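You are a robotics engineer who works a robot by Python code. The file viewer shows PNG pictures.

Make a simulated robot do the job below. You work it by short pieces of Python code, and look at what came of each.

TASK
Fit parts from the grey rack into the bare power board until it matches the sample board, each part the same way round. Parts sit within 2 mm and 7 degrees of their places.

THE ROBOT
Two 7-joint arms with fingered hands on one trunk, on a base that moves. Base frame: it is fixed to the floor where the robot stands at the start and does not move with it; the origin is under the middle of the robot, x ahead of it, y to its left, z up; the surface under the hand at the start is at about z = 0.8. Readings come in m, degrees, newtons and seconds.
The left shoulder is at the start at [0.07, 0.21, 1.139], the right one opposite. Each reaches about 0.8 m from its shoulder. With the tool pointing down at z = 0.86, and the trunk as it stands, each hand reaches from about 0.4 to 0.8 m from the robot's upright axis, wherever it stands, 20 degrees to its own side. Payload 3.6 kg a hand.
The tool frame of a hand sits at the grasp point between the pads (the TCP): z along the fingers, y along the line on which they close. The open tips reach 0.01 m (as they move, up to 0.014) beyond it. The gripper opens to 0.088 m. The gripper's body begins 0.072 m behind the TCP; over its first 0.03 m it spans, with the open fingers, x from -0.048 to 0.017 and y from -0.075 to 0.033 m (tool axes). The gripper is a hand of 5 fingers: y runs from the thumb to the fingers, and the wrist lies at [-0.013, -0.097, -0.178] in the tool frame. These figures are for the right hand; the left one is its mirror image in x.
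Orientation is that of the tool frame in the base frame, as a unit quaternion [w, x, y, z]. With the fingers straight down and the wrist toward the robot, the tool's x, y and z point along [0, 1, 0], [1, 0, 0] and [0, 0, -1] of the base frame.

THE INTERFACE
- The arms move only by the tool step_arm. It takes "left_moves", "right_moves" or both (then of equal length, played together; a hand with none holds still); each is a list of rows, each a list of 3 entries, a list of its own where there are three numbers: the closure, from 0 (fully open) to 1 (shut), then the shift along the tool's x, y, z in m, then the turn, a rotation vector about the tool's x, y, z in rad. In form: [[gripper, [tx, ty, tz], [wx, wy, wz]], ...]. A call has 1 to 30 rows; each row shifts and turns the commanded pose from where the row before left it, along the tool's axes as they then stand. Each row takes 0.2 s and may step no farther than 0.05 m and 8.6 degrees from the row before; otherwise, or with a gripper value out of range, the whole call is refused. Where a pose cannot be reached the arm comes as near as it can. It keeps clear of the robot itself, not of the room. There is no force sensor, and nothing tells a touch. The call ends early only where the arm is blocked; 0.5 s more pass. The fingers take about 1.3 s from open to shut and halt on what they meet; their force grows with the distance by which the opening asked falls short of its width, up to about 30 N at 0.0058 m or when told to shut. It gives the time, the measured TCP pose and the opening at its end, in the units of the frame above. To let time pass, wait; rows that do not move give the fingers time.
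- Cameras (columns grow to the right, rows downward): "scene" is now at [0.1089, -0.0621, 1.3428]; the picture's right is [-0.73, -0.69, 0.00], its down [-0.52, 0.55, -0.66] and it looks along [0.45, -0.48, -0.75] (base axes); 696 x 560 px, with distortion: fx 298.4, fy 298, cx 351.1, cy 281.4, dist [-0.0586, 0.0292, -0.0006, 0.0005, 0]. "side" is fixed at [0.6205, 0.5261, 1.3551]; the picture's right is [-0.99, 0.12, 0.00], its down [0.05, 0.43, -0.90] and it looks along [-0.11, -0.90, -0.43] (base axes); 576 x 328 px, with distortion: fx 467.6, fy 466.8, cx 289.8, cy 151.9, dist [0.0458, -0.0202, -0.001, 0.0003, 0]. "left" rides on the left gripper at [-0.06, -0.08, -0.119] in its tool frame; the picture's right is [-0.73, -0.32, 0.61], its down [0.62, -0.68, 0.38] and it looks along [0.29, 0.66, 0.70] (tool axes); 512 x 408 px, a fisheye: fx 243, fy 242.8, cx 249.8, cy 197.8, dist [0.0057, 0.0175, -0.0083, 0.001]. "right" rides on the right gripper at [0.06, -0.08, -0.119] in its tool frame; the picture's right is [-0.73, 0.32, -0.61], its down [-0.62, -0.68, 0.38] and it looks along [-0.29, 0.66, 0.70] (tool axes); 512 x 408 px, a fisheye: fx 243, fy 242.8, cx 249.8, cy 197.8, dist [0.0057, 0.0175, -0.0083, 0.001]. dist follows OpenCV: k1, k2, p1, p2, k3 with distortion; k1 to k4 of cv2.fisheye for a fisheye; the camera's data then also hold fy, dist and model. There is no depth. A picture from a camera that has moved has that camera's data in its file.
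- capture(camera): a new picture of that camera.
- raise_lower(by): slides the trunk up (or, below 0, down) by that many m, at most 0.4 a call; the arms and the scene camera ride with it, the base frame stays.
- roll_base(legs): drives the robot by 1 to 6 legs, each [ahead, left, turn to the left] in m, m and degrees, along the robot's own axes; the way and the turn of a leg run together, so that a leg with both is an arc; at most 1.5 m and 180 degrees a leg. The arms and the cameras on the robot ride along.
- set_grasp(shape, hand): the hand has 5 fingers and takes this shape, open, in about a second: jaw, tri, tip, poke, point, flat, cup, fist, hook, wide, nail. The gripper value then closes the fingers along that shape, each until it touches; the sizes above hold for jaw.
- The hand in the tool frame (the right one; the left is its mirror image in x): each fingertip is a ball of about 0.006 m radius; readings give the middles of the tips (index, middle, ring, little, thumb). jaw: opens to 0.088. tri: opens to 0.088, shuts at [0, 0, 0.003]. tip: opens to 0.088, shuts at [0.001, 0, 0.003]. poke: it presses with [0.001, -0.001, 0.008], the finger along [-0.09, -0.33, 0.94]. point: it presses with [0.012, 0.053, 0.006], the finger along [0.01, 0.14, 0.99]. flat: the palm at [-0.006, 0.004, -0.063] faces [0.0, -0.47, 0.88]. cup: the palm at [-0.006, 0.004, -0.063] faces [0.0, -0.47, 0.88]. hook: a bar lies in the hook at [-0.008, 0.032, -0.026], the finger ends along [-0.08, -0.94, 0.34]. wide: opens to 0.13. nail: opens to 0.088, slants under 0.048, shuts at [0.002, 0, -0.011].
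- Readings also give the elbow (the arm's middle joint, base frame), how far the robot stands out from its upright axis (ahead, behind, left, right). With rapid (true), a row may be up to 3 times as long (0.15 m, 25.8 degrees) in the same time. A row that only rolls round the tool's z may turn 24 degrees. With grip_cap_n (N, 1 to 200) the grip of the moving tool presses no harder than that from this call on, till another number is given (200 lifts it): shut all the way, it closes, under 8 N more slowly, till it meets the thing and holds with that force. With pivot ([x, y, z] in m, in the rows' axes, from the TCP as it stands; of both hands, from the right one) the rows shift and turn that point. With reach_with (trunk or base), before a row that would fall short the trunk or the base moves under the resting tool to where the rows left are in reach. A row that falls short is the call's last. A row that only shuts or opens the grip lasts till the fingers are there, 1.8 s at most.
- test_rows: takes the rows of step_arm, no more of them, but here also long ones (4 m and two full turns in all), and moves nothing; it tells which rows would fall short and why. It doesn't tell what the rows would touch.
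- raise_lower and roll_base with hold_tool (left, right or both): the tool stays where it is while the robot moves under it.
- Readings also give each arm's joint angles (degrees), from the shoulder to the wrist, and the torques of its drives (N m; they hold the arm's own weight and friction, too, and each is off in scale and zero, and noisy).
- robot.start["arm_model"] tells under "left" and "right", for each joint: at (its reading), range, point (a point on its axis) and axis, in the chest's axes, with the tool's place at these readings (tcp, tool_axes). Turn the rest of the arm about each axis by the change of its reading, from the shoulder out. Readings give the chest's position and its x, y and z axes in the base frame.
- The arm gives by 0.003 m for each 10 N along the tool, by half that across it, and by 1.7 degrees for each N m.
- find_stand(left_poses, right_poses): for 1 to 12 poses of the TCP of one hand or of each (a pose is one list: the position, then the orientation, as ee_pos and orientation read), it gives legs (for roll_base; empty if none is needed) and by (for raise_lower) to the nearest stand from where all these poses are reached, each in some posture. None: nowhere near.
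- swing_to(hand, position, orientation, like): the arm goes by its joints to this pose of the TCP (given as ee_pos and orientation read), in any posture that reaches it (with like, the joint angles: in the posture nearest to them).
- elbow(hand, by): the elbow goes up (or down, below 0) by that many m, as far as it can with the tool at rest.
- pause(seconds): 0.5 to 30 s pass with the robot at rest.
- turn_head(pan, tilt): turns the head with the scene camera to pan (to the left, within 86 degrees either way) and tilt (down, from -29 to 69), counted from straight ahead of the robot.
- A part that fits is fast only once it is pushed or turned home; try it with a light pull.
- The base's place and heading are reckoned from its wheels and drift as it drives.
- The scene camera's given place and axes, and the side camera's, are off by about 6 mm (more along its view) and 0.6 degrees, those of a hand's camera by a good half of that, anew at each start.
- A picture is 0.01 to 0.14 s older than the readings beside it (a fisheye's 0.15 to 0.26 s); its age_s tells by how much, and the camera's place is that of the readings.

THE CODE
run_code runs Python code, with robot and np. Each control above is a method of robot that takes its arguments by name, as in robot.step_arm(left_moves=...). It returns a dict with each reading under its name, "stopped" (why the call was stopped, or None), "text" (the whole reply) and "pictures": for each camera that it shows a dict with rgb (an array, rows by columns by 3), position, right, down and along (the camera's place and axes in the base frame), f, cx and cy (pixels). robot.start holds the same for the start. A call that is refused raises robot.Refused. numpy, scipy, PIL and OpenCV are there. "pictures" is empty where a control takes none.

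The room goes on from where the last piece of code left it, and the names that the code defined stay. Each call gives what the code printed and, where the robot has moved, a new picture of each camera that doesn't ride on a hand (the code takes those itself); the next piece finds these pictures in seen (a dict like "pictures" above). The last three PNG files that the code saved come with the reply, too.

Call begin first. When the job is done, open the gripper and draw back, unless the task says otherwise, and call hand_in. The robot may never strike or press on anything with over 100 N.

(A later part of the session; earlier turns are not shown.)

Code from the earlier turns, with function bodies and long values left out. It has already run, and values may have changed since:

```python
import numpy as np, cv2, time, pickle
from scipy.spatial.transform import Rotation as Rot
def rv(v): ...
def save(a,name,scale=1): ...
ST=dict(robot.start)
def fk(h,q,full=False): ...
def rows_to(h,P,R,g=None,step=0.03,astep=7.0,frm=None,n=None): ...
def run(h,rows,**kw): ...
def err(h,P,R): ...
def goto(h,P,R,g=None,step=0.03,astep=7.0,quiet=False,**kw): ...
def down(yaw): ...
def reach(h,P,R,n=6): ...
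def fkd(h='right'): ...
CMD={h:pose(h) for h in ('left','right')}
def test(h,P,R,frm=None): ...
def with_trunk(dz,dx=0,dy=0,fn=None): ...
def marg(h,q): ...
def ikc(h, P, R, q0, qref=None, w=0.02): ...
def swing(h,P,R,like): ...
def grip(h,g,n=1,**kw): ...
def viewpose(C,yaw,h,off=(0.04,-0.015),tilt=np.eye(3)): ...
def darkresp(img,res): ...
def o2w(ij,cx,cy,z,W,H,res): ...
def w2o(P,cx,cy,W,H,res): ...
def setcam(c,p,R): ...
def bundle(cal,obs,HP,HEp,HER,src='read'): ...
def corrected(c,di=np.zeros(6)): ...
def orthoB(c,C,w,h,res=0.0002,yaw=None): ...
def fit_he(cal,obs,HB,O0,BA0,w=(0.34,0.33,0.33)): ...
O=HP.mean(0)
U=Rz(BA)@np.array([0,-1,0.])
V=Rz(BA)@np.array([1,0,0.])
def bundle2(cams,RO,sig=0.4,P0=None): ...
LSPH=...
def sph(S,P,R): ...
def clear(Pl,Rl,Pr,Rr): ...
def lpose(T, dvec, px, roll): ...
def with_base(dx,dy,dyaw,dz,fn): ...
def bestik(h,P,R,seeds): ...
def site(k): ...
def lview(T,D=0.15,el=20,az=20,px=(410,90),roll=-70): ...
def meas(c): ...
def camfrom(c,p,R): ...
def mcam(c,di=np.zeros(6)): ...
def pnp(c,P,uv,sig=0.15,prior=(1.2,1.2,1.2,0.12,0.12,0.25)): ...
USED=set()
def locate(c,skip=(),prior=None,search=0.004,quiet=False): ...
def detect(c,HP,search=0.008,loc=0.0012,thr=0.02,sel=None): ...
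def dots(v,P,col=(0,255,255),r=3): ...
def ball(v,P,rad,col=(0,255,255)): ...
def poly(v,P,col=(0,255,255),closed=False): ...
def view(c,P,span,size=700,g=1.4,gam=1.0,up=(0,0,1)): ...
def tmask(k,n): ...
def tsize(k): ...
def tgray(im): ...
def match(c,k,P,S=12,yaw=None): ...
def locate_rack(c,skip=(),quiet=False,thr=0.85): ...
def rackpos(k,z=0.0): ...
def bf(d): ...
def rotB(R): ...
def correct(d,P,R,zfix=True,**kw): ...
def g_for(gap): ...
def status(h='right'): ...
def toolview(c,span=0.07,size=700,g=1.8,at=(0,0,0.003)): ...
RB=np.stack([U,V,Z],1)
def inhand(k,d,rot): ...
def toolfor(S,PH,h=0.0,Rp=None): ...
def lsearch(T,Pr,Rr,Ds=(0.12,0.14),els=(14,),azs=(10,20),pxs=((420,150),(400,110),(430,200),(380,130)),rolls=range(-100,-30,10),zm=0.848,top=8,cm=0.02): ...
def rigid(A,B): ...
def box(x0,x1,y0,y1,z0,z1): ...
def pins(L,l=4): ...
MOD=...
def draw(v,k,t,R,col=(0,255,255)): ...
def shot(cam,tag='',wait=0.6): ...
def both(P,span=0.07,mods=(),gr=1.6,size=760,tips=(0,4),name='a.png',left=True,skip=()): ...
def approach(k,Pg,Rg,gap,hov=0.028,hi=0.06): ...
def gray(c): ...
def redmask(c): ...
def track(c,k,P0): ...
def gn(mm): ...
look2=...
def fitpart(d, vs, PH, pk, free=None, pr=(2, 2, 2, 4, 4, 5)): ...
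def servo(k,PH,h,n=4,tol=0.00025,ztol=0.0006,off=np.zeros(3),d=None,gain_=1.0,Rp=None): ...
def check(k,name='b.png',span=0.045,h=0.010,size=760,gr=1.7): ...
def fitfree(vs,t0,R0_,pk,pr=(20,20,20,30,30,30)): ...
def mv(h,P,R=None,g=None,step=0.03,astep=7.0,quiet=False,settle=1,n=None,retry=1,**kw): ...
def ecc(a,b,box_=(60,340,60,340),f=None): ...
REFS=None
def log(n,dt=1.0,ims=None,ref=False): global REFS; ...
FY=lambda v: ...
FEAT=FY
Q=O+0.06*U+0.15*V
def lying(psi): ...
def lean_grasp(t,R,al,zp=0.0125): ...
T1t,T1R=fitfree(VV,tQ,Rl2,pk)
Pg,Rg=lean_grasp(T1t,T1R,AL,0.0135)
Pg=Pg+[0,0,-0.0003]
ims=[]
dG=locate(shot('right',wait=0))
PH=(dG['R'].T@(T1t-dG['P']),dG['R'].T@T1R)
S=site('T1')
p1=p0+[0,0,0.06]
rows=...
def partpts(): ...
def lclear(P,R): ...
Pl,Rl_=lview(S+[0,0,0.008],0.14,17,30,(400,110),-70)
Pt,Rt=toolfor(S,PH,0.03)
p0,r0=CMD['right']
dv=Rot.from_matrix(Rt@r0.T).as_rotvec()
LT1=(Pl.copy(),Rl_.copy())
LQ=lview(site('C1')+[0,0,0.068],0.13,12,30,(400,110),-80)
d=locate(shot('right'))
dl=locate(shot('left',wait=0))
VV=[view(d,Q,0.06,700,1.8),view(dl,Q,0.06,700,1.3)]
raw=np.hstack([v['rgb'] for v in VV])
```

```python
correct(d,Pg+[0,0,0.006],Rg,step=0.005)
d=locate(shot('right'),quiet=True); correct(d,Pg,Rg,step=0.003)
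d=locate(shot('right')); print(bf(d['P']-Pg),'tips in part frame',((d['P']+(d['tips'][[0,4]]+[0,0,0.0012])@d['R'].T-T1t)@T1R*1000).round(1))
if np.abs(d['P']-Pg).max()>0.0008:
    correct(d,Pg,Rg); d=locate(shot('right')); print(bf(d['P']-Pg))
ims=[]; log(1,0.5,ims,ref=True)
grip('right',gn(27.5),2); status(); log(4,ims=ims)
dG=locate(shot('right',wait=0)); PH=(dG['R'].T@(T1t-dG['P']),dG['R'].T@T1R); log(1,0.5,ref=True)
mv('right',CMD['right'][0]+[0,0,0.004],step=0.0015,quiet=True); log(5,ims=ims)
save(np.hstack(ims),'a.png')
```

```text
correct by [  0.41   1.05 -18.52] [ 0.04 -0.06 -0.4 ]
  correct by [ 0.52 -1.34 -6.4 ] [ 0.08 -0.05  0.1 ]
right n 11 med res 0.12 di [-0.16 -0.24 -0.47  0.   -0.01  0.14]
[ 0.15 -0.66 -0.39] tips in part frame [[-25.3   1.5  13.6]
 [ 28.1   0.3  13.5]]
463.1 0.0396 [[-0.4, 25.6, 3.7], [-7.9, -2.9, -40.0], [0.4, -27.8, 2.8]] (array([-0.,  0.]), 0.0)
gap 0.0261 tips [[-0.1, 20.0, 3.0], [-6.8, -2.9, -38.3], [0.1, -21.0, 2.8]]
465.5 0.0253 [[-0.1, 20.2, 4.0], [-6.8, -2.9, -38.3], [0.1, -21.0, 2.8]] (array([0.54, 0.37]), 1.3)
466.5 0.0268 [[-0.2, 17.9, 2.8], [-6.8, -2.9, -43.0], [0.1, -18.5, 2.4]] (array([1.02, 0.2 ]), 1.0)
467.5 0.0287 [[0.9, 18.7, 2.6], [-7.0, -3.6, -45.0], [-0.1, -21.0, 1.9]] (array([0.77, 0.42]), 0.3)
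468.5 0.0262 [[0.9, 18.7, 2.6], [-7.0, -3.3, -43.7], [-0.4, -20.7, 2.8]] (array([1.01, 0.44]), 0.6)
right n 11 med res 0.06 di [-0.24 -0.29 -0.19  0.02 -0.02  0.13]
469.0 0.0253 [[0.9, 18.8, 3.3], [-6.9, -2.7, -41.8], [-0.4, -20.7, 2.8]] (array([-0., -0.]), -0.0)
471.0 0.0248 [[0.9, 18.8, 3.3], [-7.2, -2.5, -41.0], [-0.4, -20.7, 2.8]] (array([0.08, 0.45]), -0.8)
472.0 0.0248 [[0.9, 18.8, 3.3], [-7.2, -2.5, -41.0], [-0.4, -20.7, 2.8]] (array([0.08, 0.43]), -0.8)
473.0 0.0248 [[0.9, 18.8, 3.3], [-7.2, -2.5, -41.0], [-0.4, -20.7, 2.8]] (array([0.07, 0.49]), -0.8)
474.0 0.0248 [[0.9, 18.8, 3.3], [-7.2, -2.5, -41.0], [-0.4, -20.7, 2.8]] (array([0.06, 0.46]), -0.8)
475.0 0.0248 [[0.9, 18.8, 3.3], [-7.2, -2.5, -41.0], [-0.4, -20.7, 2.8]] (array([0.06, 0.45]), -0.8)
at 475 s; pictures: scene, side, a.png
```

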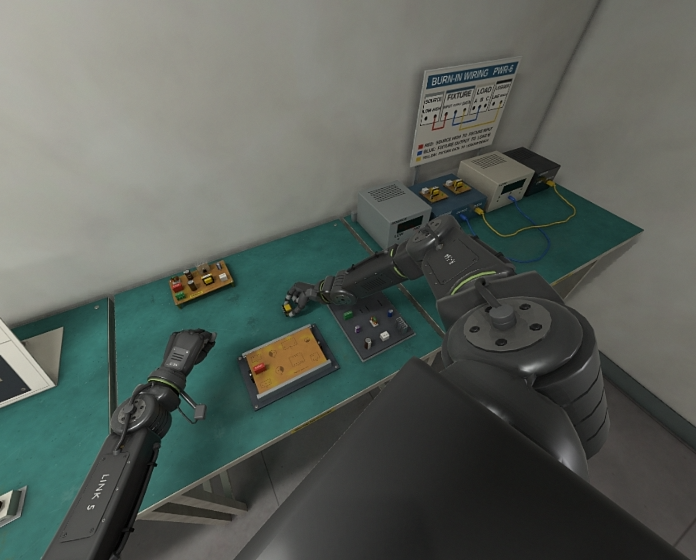

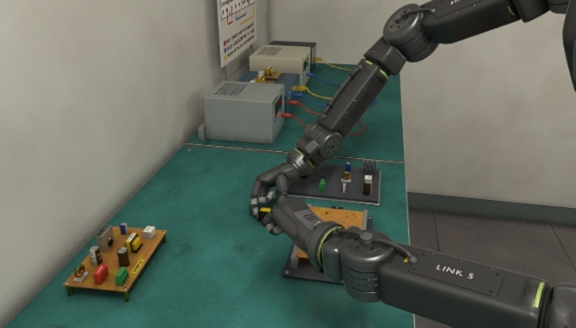

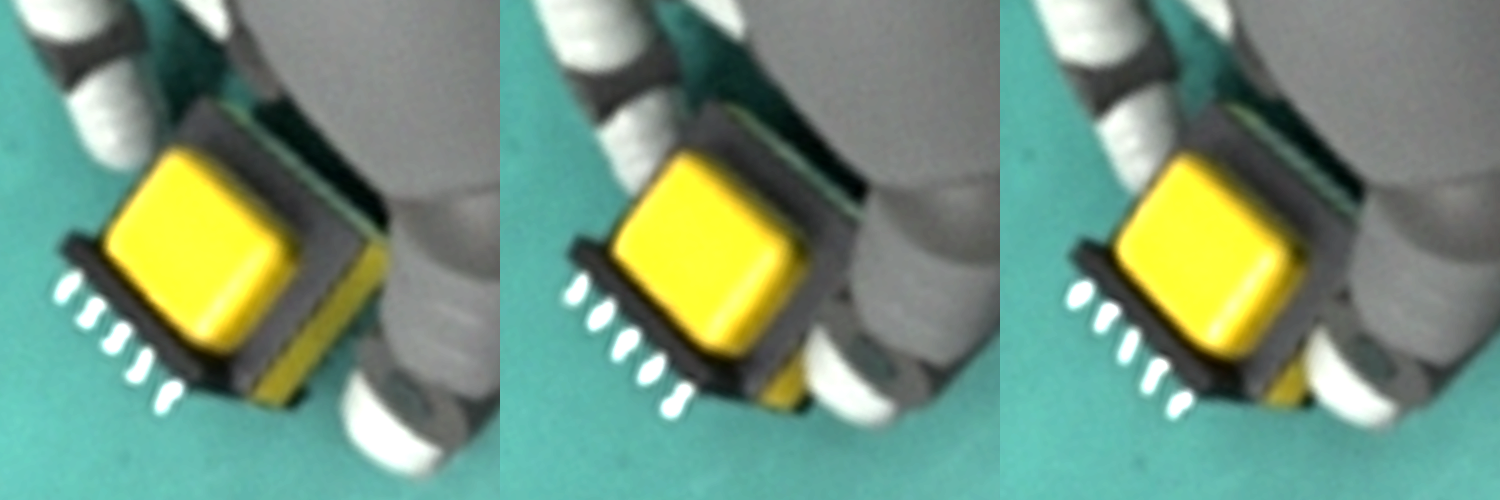

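```python
def held(lim=2.0):
    c=shot('right',wait=0.5); e=ecc(REFS,c,f=FEAT); print('  held?',ST['right_finger_gap'],(np.array(ST['right_fingertips'])[[0,1,4]]*1000).round(1).tolist(),e)
    if e is None or np.abs(e[0]).max()>lim:
        save(toolview(c,0.08,700,2)['rgb'],'a.png'); raise RuntimeError('hold changed')
def carry(Pt,Rt,n=3,lim=2.0,long=None,step=0.012,astep=4):
    p0,r0=CMD['right']; dv=Rot.from_matrix(Rt@r0.T).as_rotvec()
    if long is not None and np.sign(dv[2])!=long: dv=dv*(1-2*np.pi/np.linalg.norm(dv))
    for f in np.arange(1,n+1)/n:
        mv('right',p0+(Pt-p0)*f,rv(dv*f)@r0,step=step,astep=astep); held(lim)
mv('right',CMD['right'][0]+[0,0,0.012],step=0.004,quiet=True); held()
mv('right',CMD['right'][0]+[0,0,0.042],step=0.008,quiet=True); held()
carry(*toolfor(S,PH,0.03))
Pl,Rl_=LT1
mv('left',Pl+[0,0,0.03],Rl_,step=0.02,quiet=True); mv('left',Pl,Rl_,step=0.01)
mv('right',*toolfor(S,PH,0.012),step=0.005)
d,dl,vs=look2('T1',PH,h=0.016,span=0.055)
```

```text
held? 0.0248 [[0.9, 18.8, 3.3], [-7.2, -2.5, -41.0], [-0.4, -20.7, 2.8]] (array([0.07, 0.45]), -1.0)
  held? 0.0248 [[0.9, 18.8, 3.3], [-7.2, -2.5, -41.0], [-0.4, -20.7, 2.8]] (array([0.05, 0.55]), -1.1)
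right cmd [ 0.5203 -0.2769  0.8747] read-cmd mm [-0.5  1.6 -0.7] deg [ 0.13 -0.04  0.04] gap 0.0247 q [ 16  59 -46  96  30 -13  44]
  held? 0.0247 [[0.9, 18.8, 3.3], [-7.2, -2.5, -41.0], [-0.4, -20.7, 2.8]] (array([-0.18,  0.77]), 0.4)
right cmd [ 0.4717 -0.2463  0.8764] read-cmd mm [-0.4  0.6 -0.8] deg [ 0.17 -0.16  0.04] gap 0.0247 q [  5  60 -42 110   1 -19  29]
  held? 0.0247 [[0.9, 18.8, 3.3], [-7.2, -2.5, -41.0], [-0.4, -20.7, 2.8]] (array([0.36, 0.76]), -0.4)
right cmd [ 0.4231 -0.2157  0.878 ] read-cmd mm [-2.4  1.2 -0.4] deg [-0.16  0.04  0.3 ] gap 0.0247 q [  1  61 -50 120 -21 -26   7]
  held? 0.0247 [[0.9, 18.8, 3.3], [-7.2, -2.5, -41.0], [-0.4, -20.7, 2.8]] (array([0.31, 0.82]), -1.0)
left cmd [ 0.5278 -0.1698  0.8808] read-cmd mm [0.5 0.5 1. ] deg [ 0.24  0.1  -0.26] gap 0.0805 q [ 22  -2 -47  64 -67  14  55]
right cmd [ 0.4231 -0.2157  0.86  ] read-cmd mm [-1.3  0.1  0.1] deg [-0.01  0.02  0.24] gap 0.0247 q [  0  58 -49 116 -24 -24   8]
right n 10 med res 0.14 di [-0.7  -0.4  -0.85  0.01 -0.07  0.07]
left n 16 med res 0.12 di [ 0.15 -0.27  0.33 -0.02  0.01 -0.03]
part at [ 0.78 -0.85 11.22] rot [ 0.05 -0.01  0.24] gap 0.0247
at 495 s; pictures: scene, side, a.png
```

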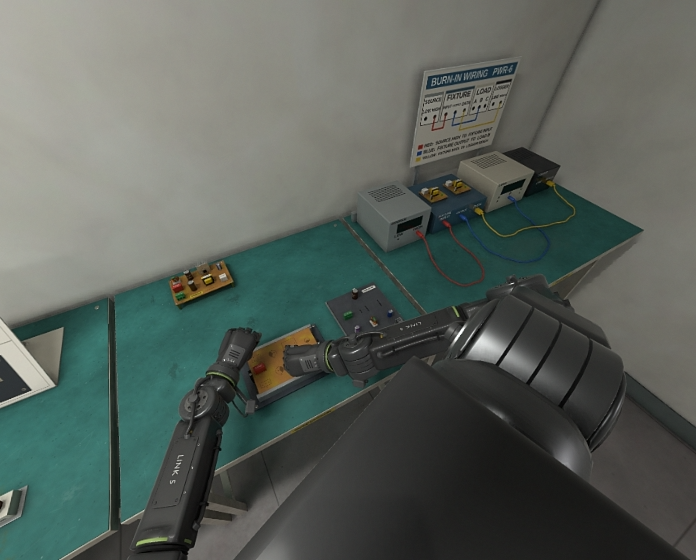

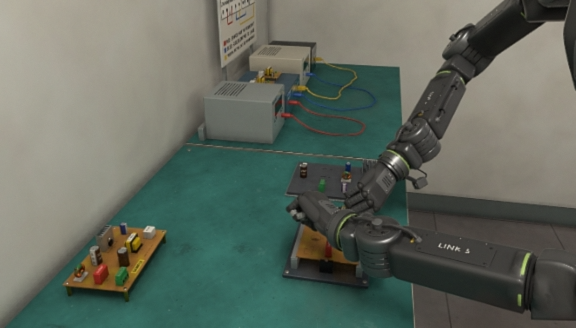

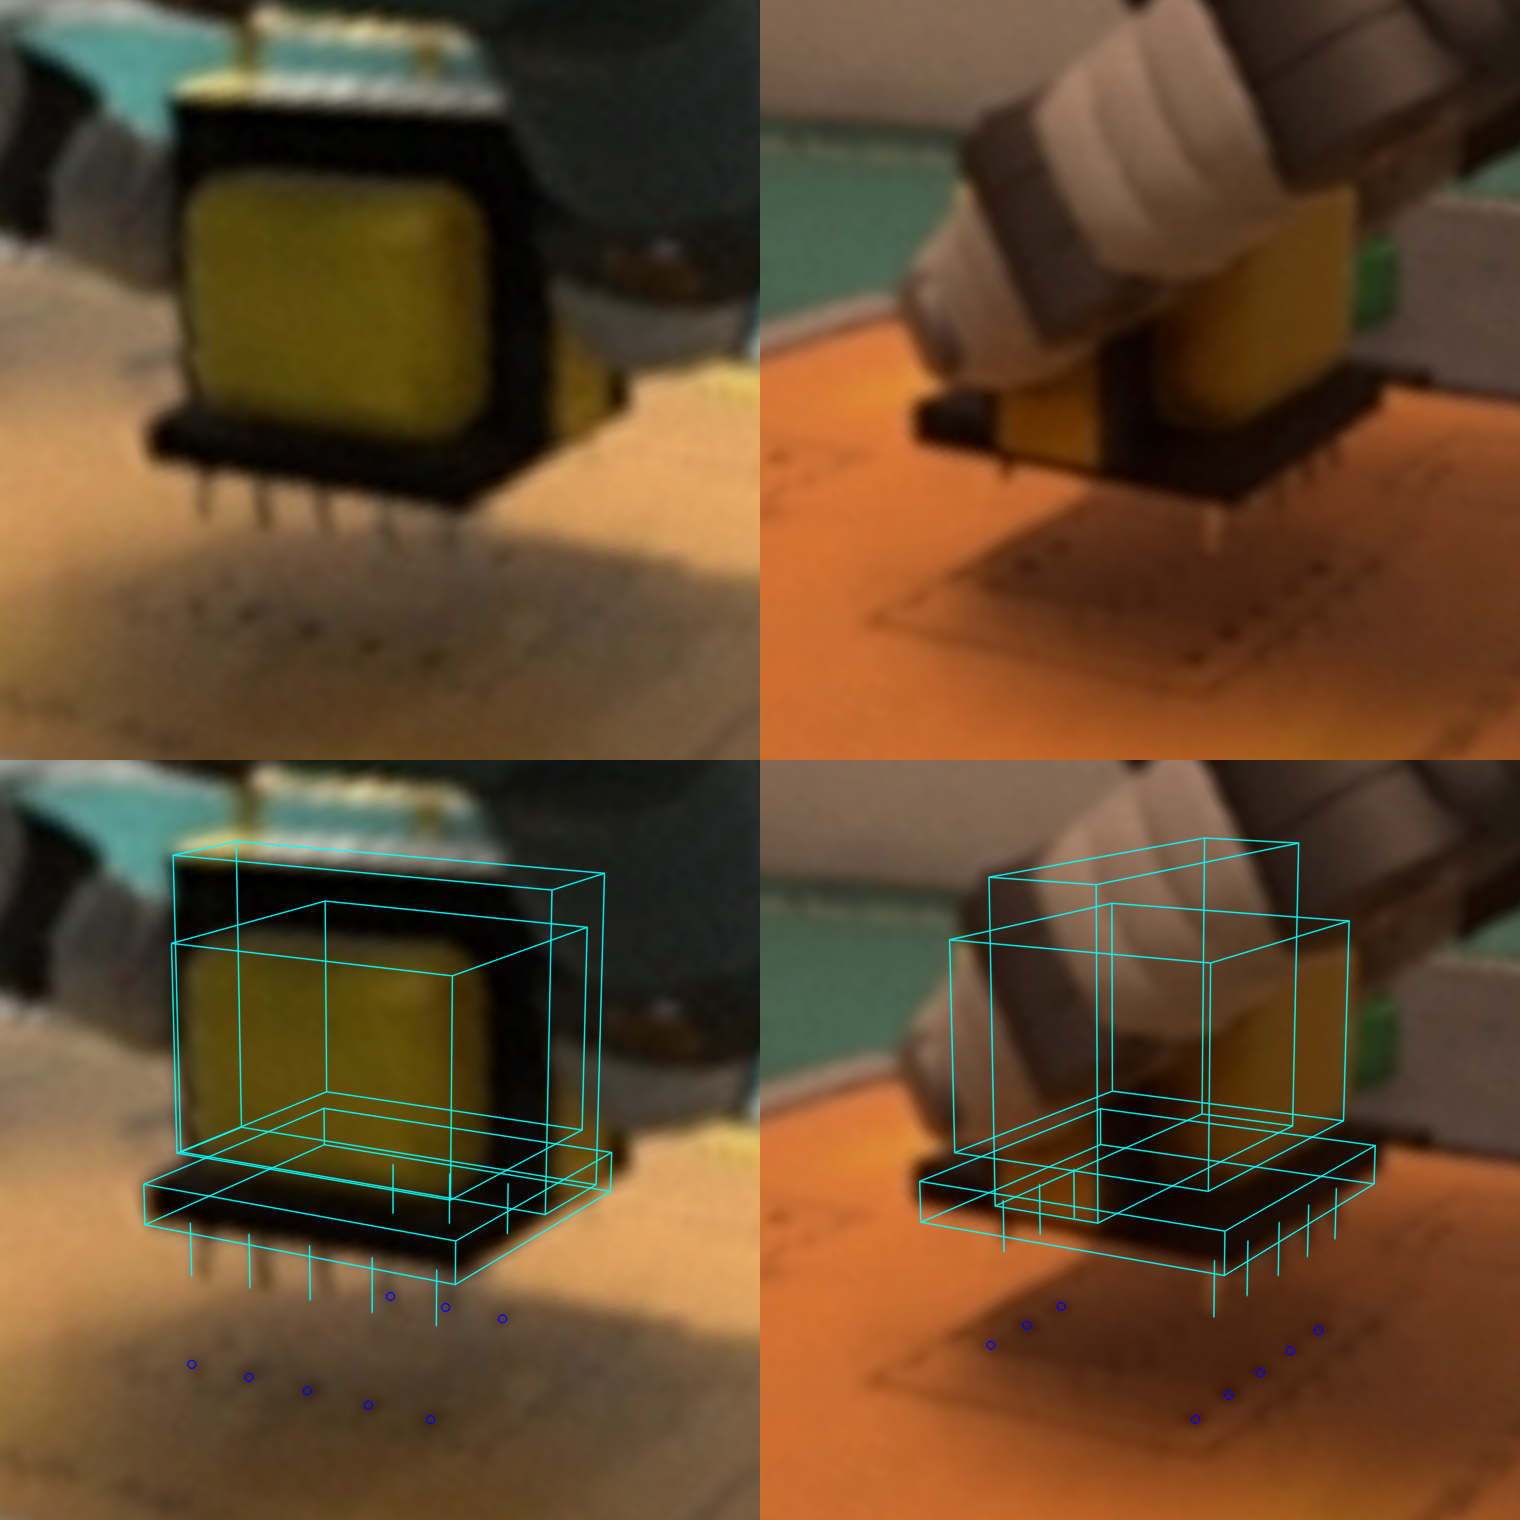

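```python
pk=[(0,(x,-10,-4),p,(3,9)) for x,p in zip((-10,-5,0,5,10),[(206,521),(266,531),(328,540),(393,554),(453,556)])]+[(0,(-12.5,-12,0.5),(148,457),6),(0,(12.5,-12,0.5),(462,511),6),(0,(12.5,12,0.5),(630,408),6),(0,(-15,-4,25),(173,103),5),
(1,(-10,-10,-4),(452,553),(3,6)),(1,(5,-10,-4),(549,486),(3,8)),(1,(10,-10,-4),(576,466),(3,8)),(1,(-5,10,-4),(245,480),(3,6)),(1,(-12.5,12,0.5),(155,438),5),(1,(-12.5,-12,0.5),(470,503),5),(1,(12.5,-12,0.5),(626,402),5),(1,(-15,4,3),(242,445),6),(1,(-15,-4,3),(342,467),6)]
PH=fitpart(d,vs,PH,pk)
MOD['T1']=box(-15,15,-4,4,3,25)+box(-12.5,12.5,-12,12,0.5,3)+pins([(x,-10) for x in(-10,-5,0,5,10)]+[(x,10) for x in(-5,0,5)])
d=servo('T1',PH,0.0065,n=4,tol=0.0004,d=d,gain_=0.8)
d,dl,vs=look2('T1',PH,h=0.008,span=0.045,gr=2.2,gl=1.6)
```

```text
change [ 1.03  0.31  0.54  1.88 -2.15 -0.42] sd [0.11 0.09 0.13 0.59 0.5  0.52] res [ 0.8 -0.3  0.2 -0.3 -0.4 -0.2 -1.4 -0.7  0.   0.3  1.8  0.9  1.1 -0.2 -0.8 -0.  -0.5 -1.   0.7 -0.  -0.2  0.   0.   0.1  0.8 -0.4  1.9  1.2 -1.   0.9 -2.
  0.8 -0.6 -0.9 -0.3 -1. ]
 off [ 1.81 -0.53  5.26] [ 1.93 -2.16 -0.17] n 10 gap 0.0247
 off [-0.04 -0.64  0.98] [-0.04 -0.13 -0.13] n 7 gap 0.0247
 off [-0.11  0.41 -0.15] [-0.07 -0.15 -0.27] n 9 gap 0.0247
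 off [-0.04  0.48  0.14] [-0.04 -0.1  -0.02] n 10 gap 0.0247
 off [0.16 0.05 0.26] [-0.13 -0.17 -0.14] n 9 gap 0.0247
right n 8 med res 0.2 di [-0.21 -0.07 -0.96  0.09 -0.07  0.29]
left n 14 med res 0.1 di [ 0.1  -0.27  0.41 -0.03 -0.04 -0.04]
part at [-0.08  0.62  6.57] rot [-0.02 -0.08  0.04] gap 0.0247
at 501 s; pictures: scene, side, a.png
```

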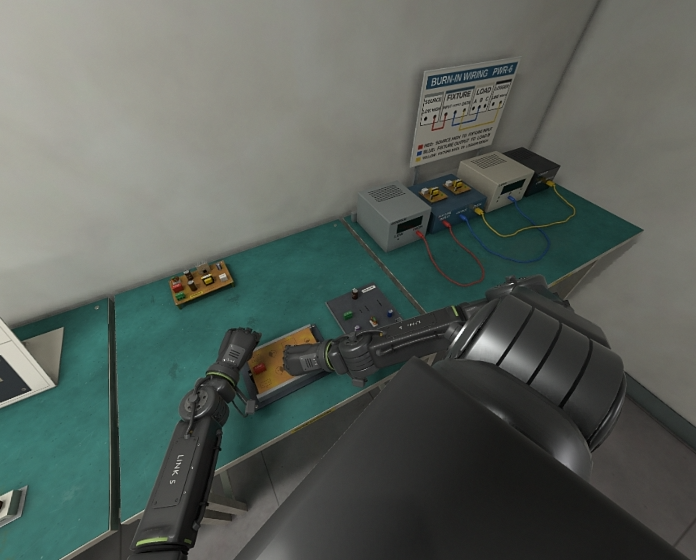

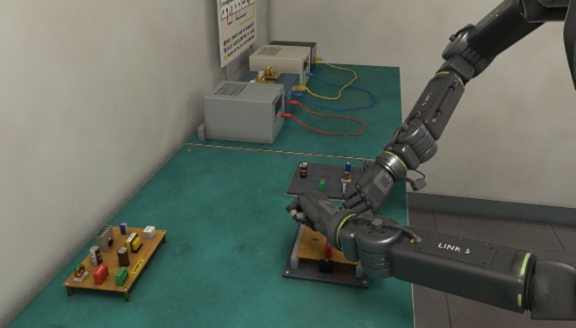

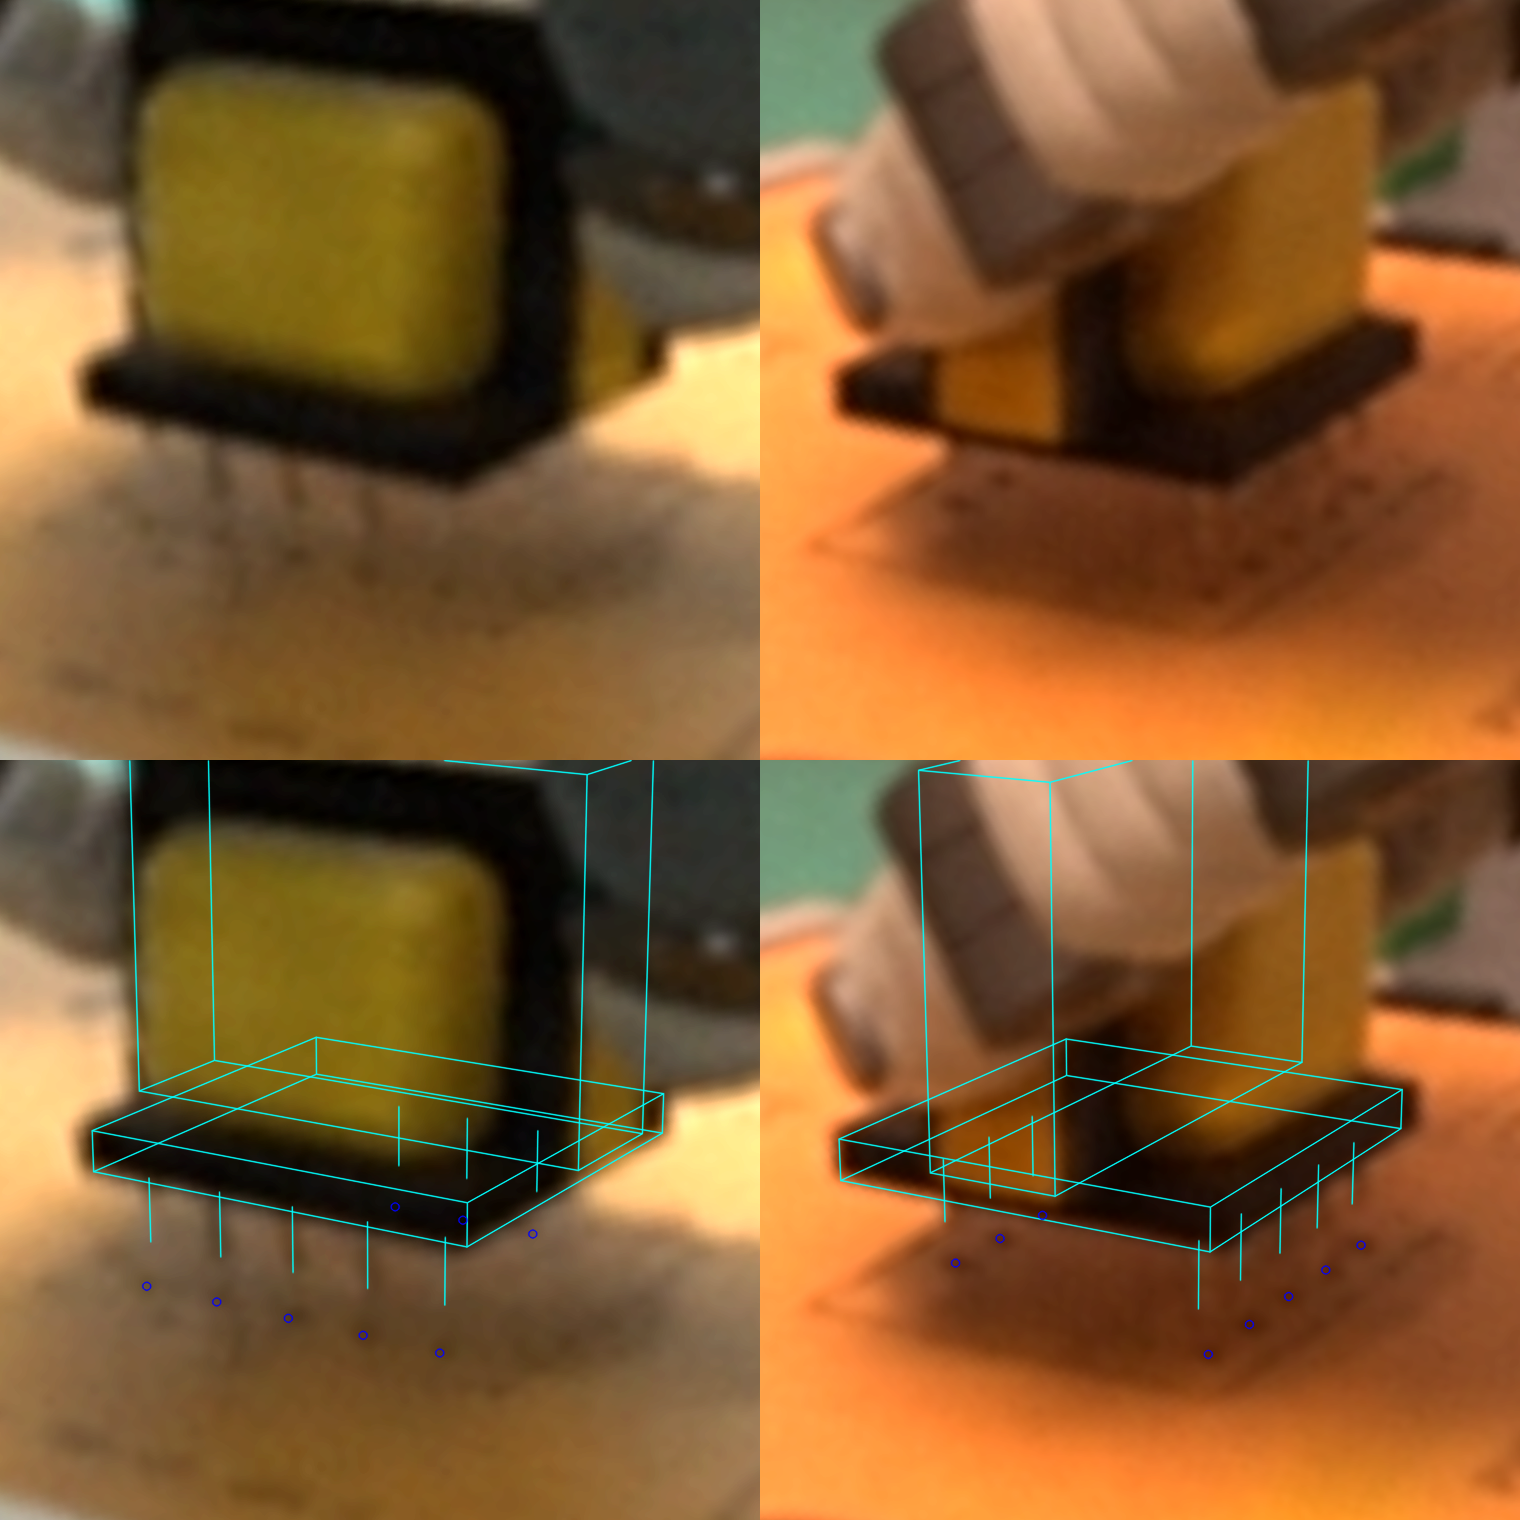

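```python
mv('right',CMD['right'][0]-0.0003*V+[0,0,-0.0045],step=0.001,quiet=True)
d,dl,vs=look2('T1',PH,h=0.008,span=0.045,gr=2.2,gl=1.6); held()
```

```text
right n 13 med res 0.2 di [ 0.06 -0.83 -0.62  0.06 -0.09  0.29]
left n 16 med res 0.21 di [ 0.11 -0.19  0.47 -0.04 -0.05 -0.04]
part at [ 0.57 -0.38  2.77] rot [-0.01 -0.07  0.11] gap 0.0247
  held? 0.0247 [[-0.3, 20.2, 4.6], [-7.2, -2.5, -41.0], [-1.3, -21.0, 2.6]] (array([ 1.16, -0.47]), 0.9)
at 503 s; pictures: scene, side, a.png
```

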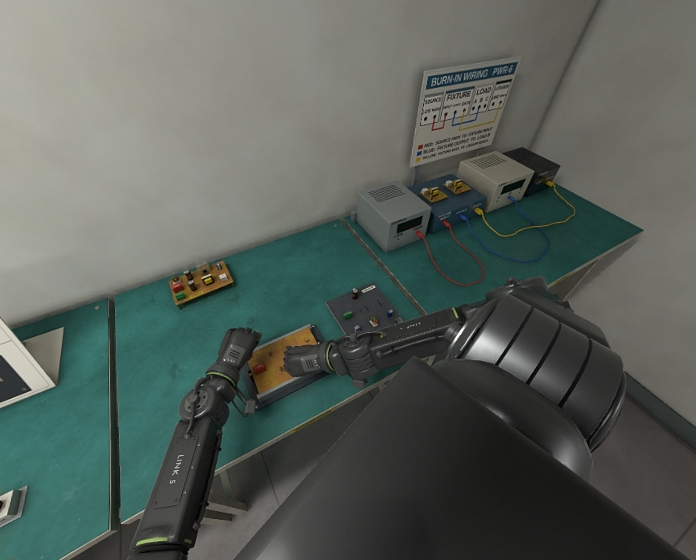

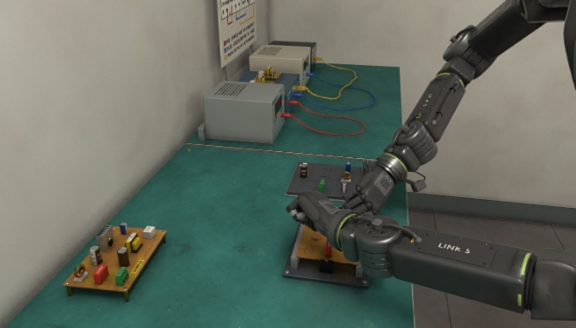

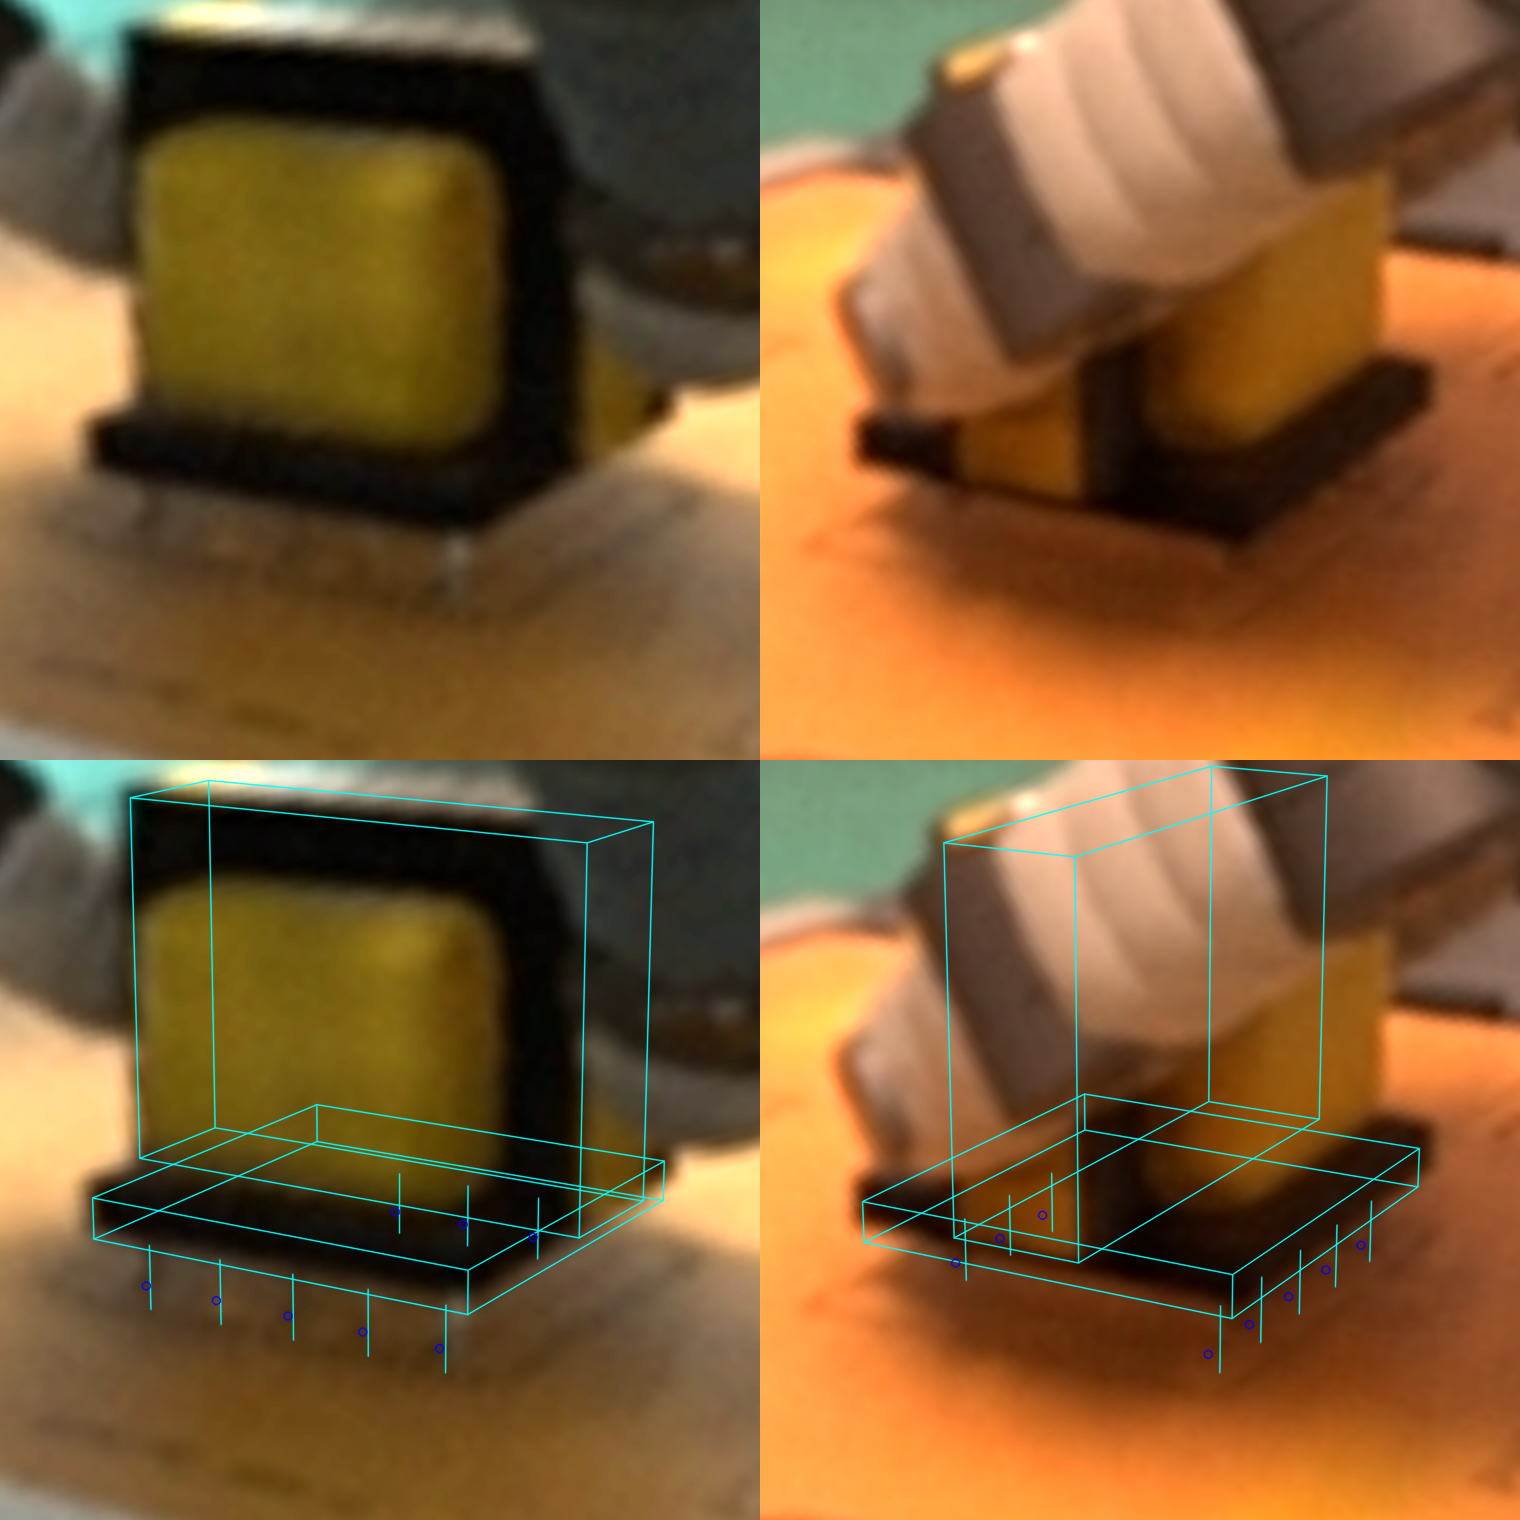

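```python
mv('right',CMD['right'][0]-0.0011*U+0.00035*V+[0,0,0.0002],step=0.0005,quiet=True)
d,dl,vs=look2('T1',PH,h=0.008,span=0.045,gr=2.2,gl=1.6); held(3)
```

```text
right n 9 med res 0.08 di [ 0.15 -0.97 -0.71 -0.   -0.06  0.13]
left n 14 med res 0.09 di [ 0.14 -0.23  0.39 -0.02 -0.02 -0.03]
part at [-0.86  0.43  3.06] rot [-0.02 -0.13 -0.06] gap 0.0247
  held? 0.0247 [[-0.6, 19.4, 4.3], [-7.2, -2.5, -41.0], [-1.3, -21.0, 2.6]] (array([0.79, 0.19]), -0.1)
at 505 s; pictures: scene, side, a.png
```

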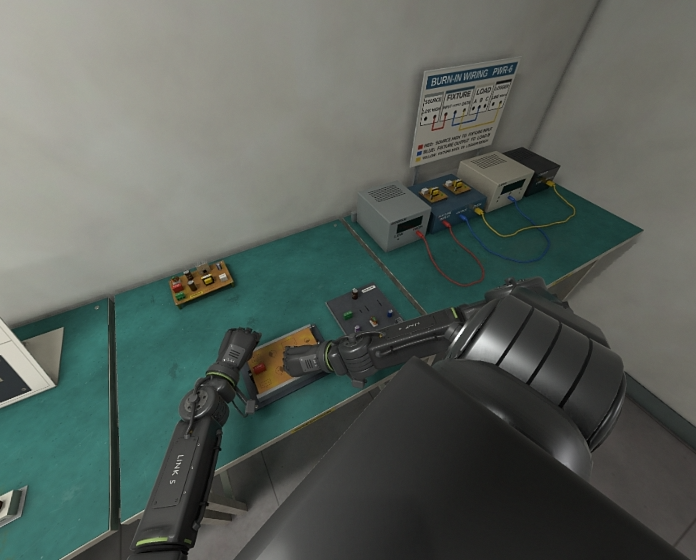

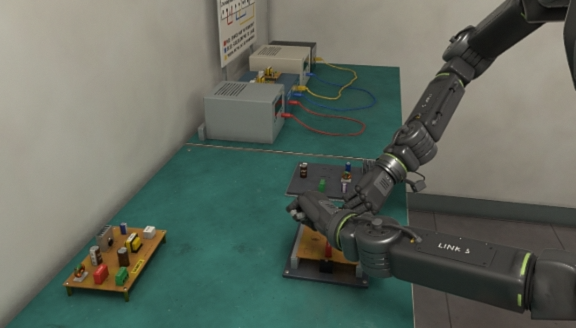

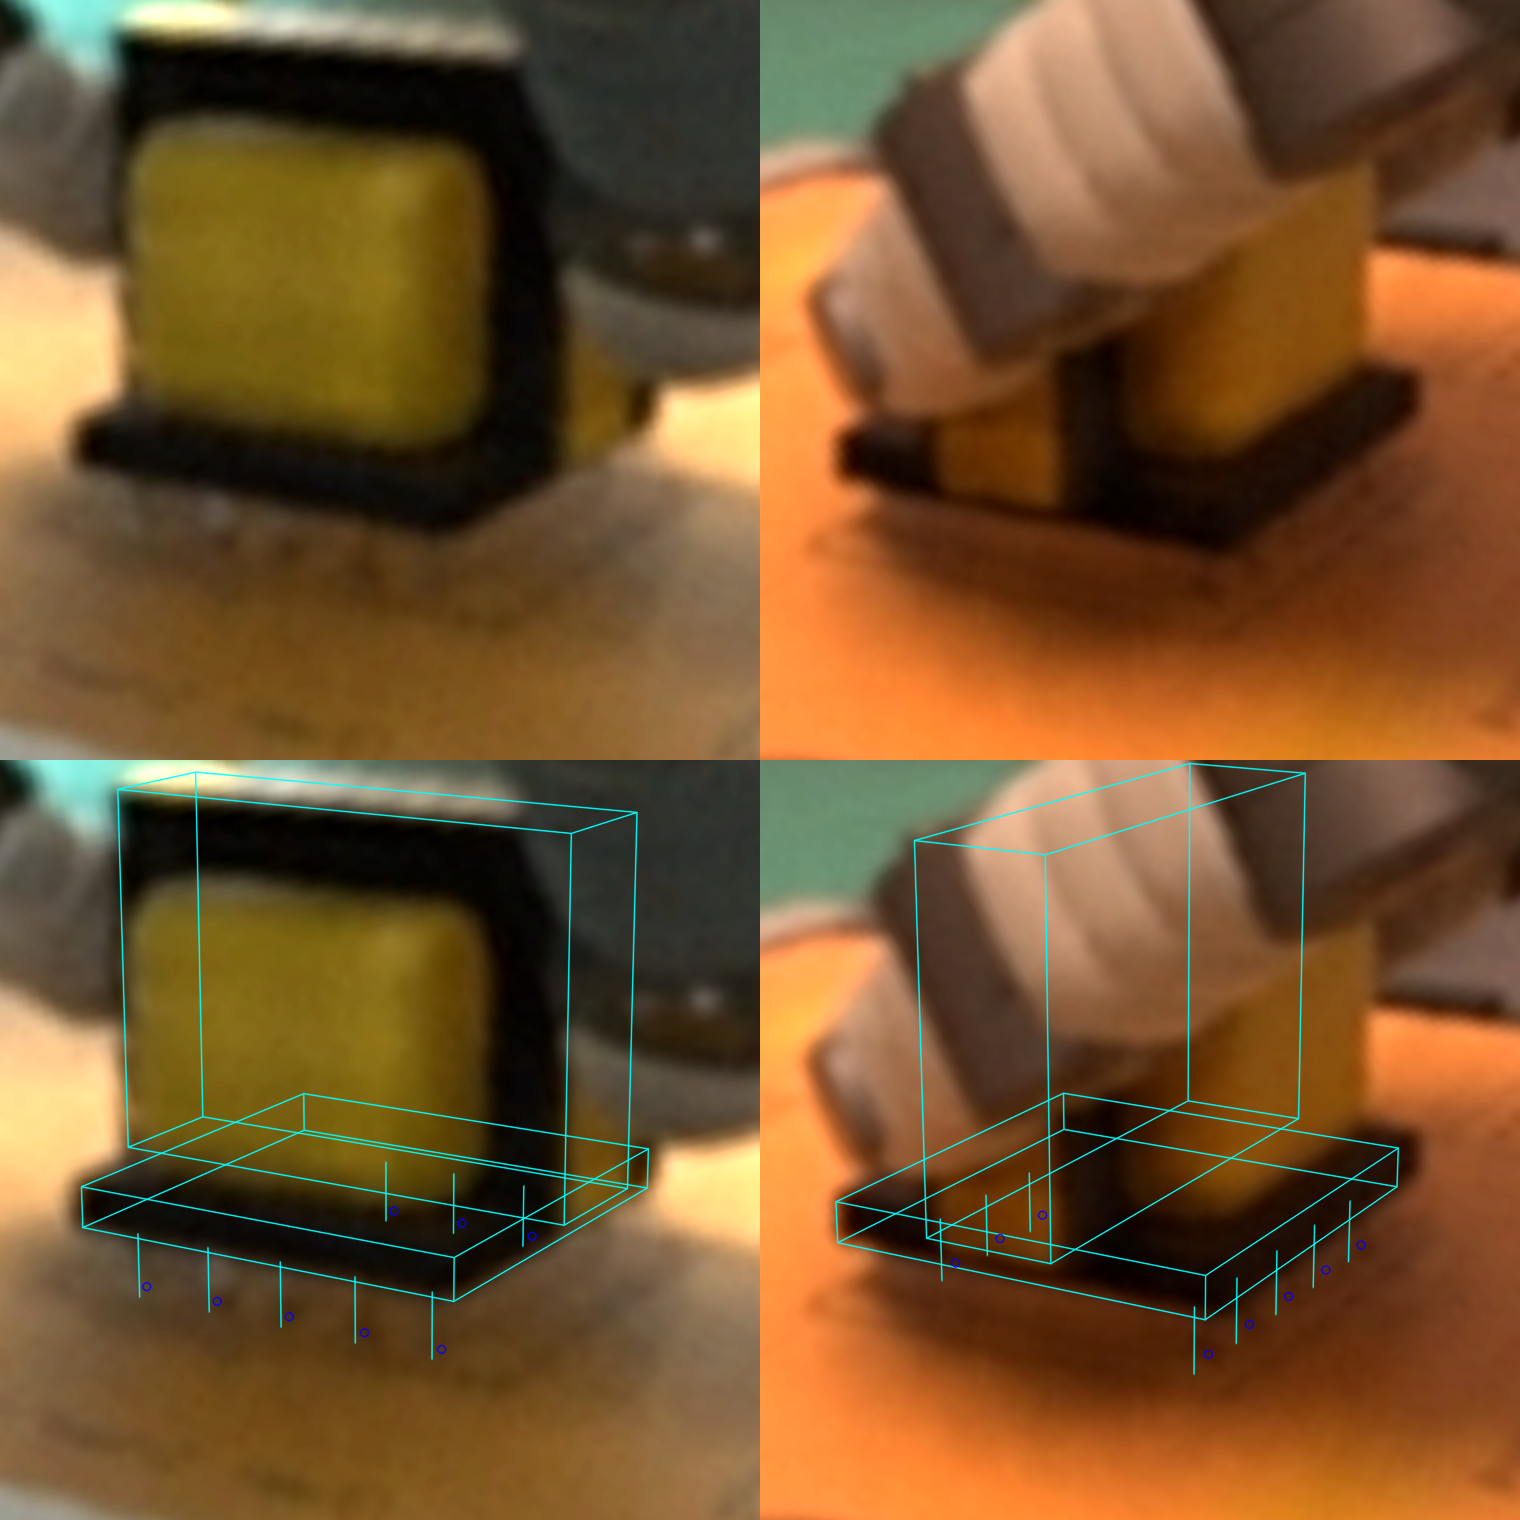

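```python
mv('right',CMD['right'][0]+0.0004*U-0.0001*V+[0,0,-0.0018],step=0.0006,quiet=True)
d,dl,vs=look2('T1',PH,h=0.008,span=0.045,gr=2.2,gl=1.6); held(3)
```

```text
right n 6 med res 0.17 di [-0.41 -0.81 -0.6  -0.03 -0.05  0.1 ]
left n 15 med res 0.09 di [ 0.22 -0.25  0.27 -0.05  0.03 -0.01]
part at [-0.84 -0.21  0.99] rot [-0.05 -0.16 -0.07] gap 0.0246
  held? 0.0246 [[-0.6, 19.4, 4.3], [-7.2, -2.5, -41.0], [-1.3, -21.0, 2.6]] (array([0.94, 0.55]), 0.2)
at 507 s; pictures: scene, side, a.png
```

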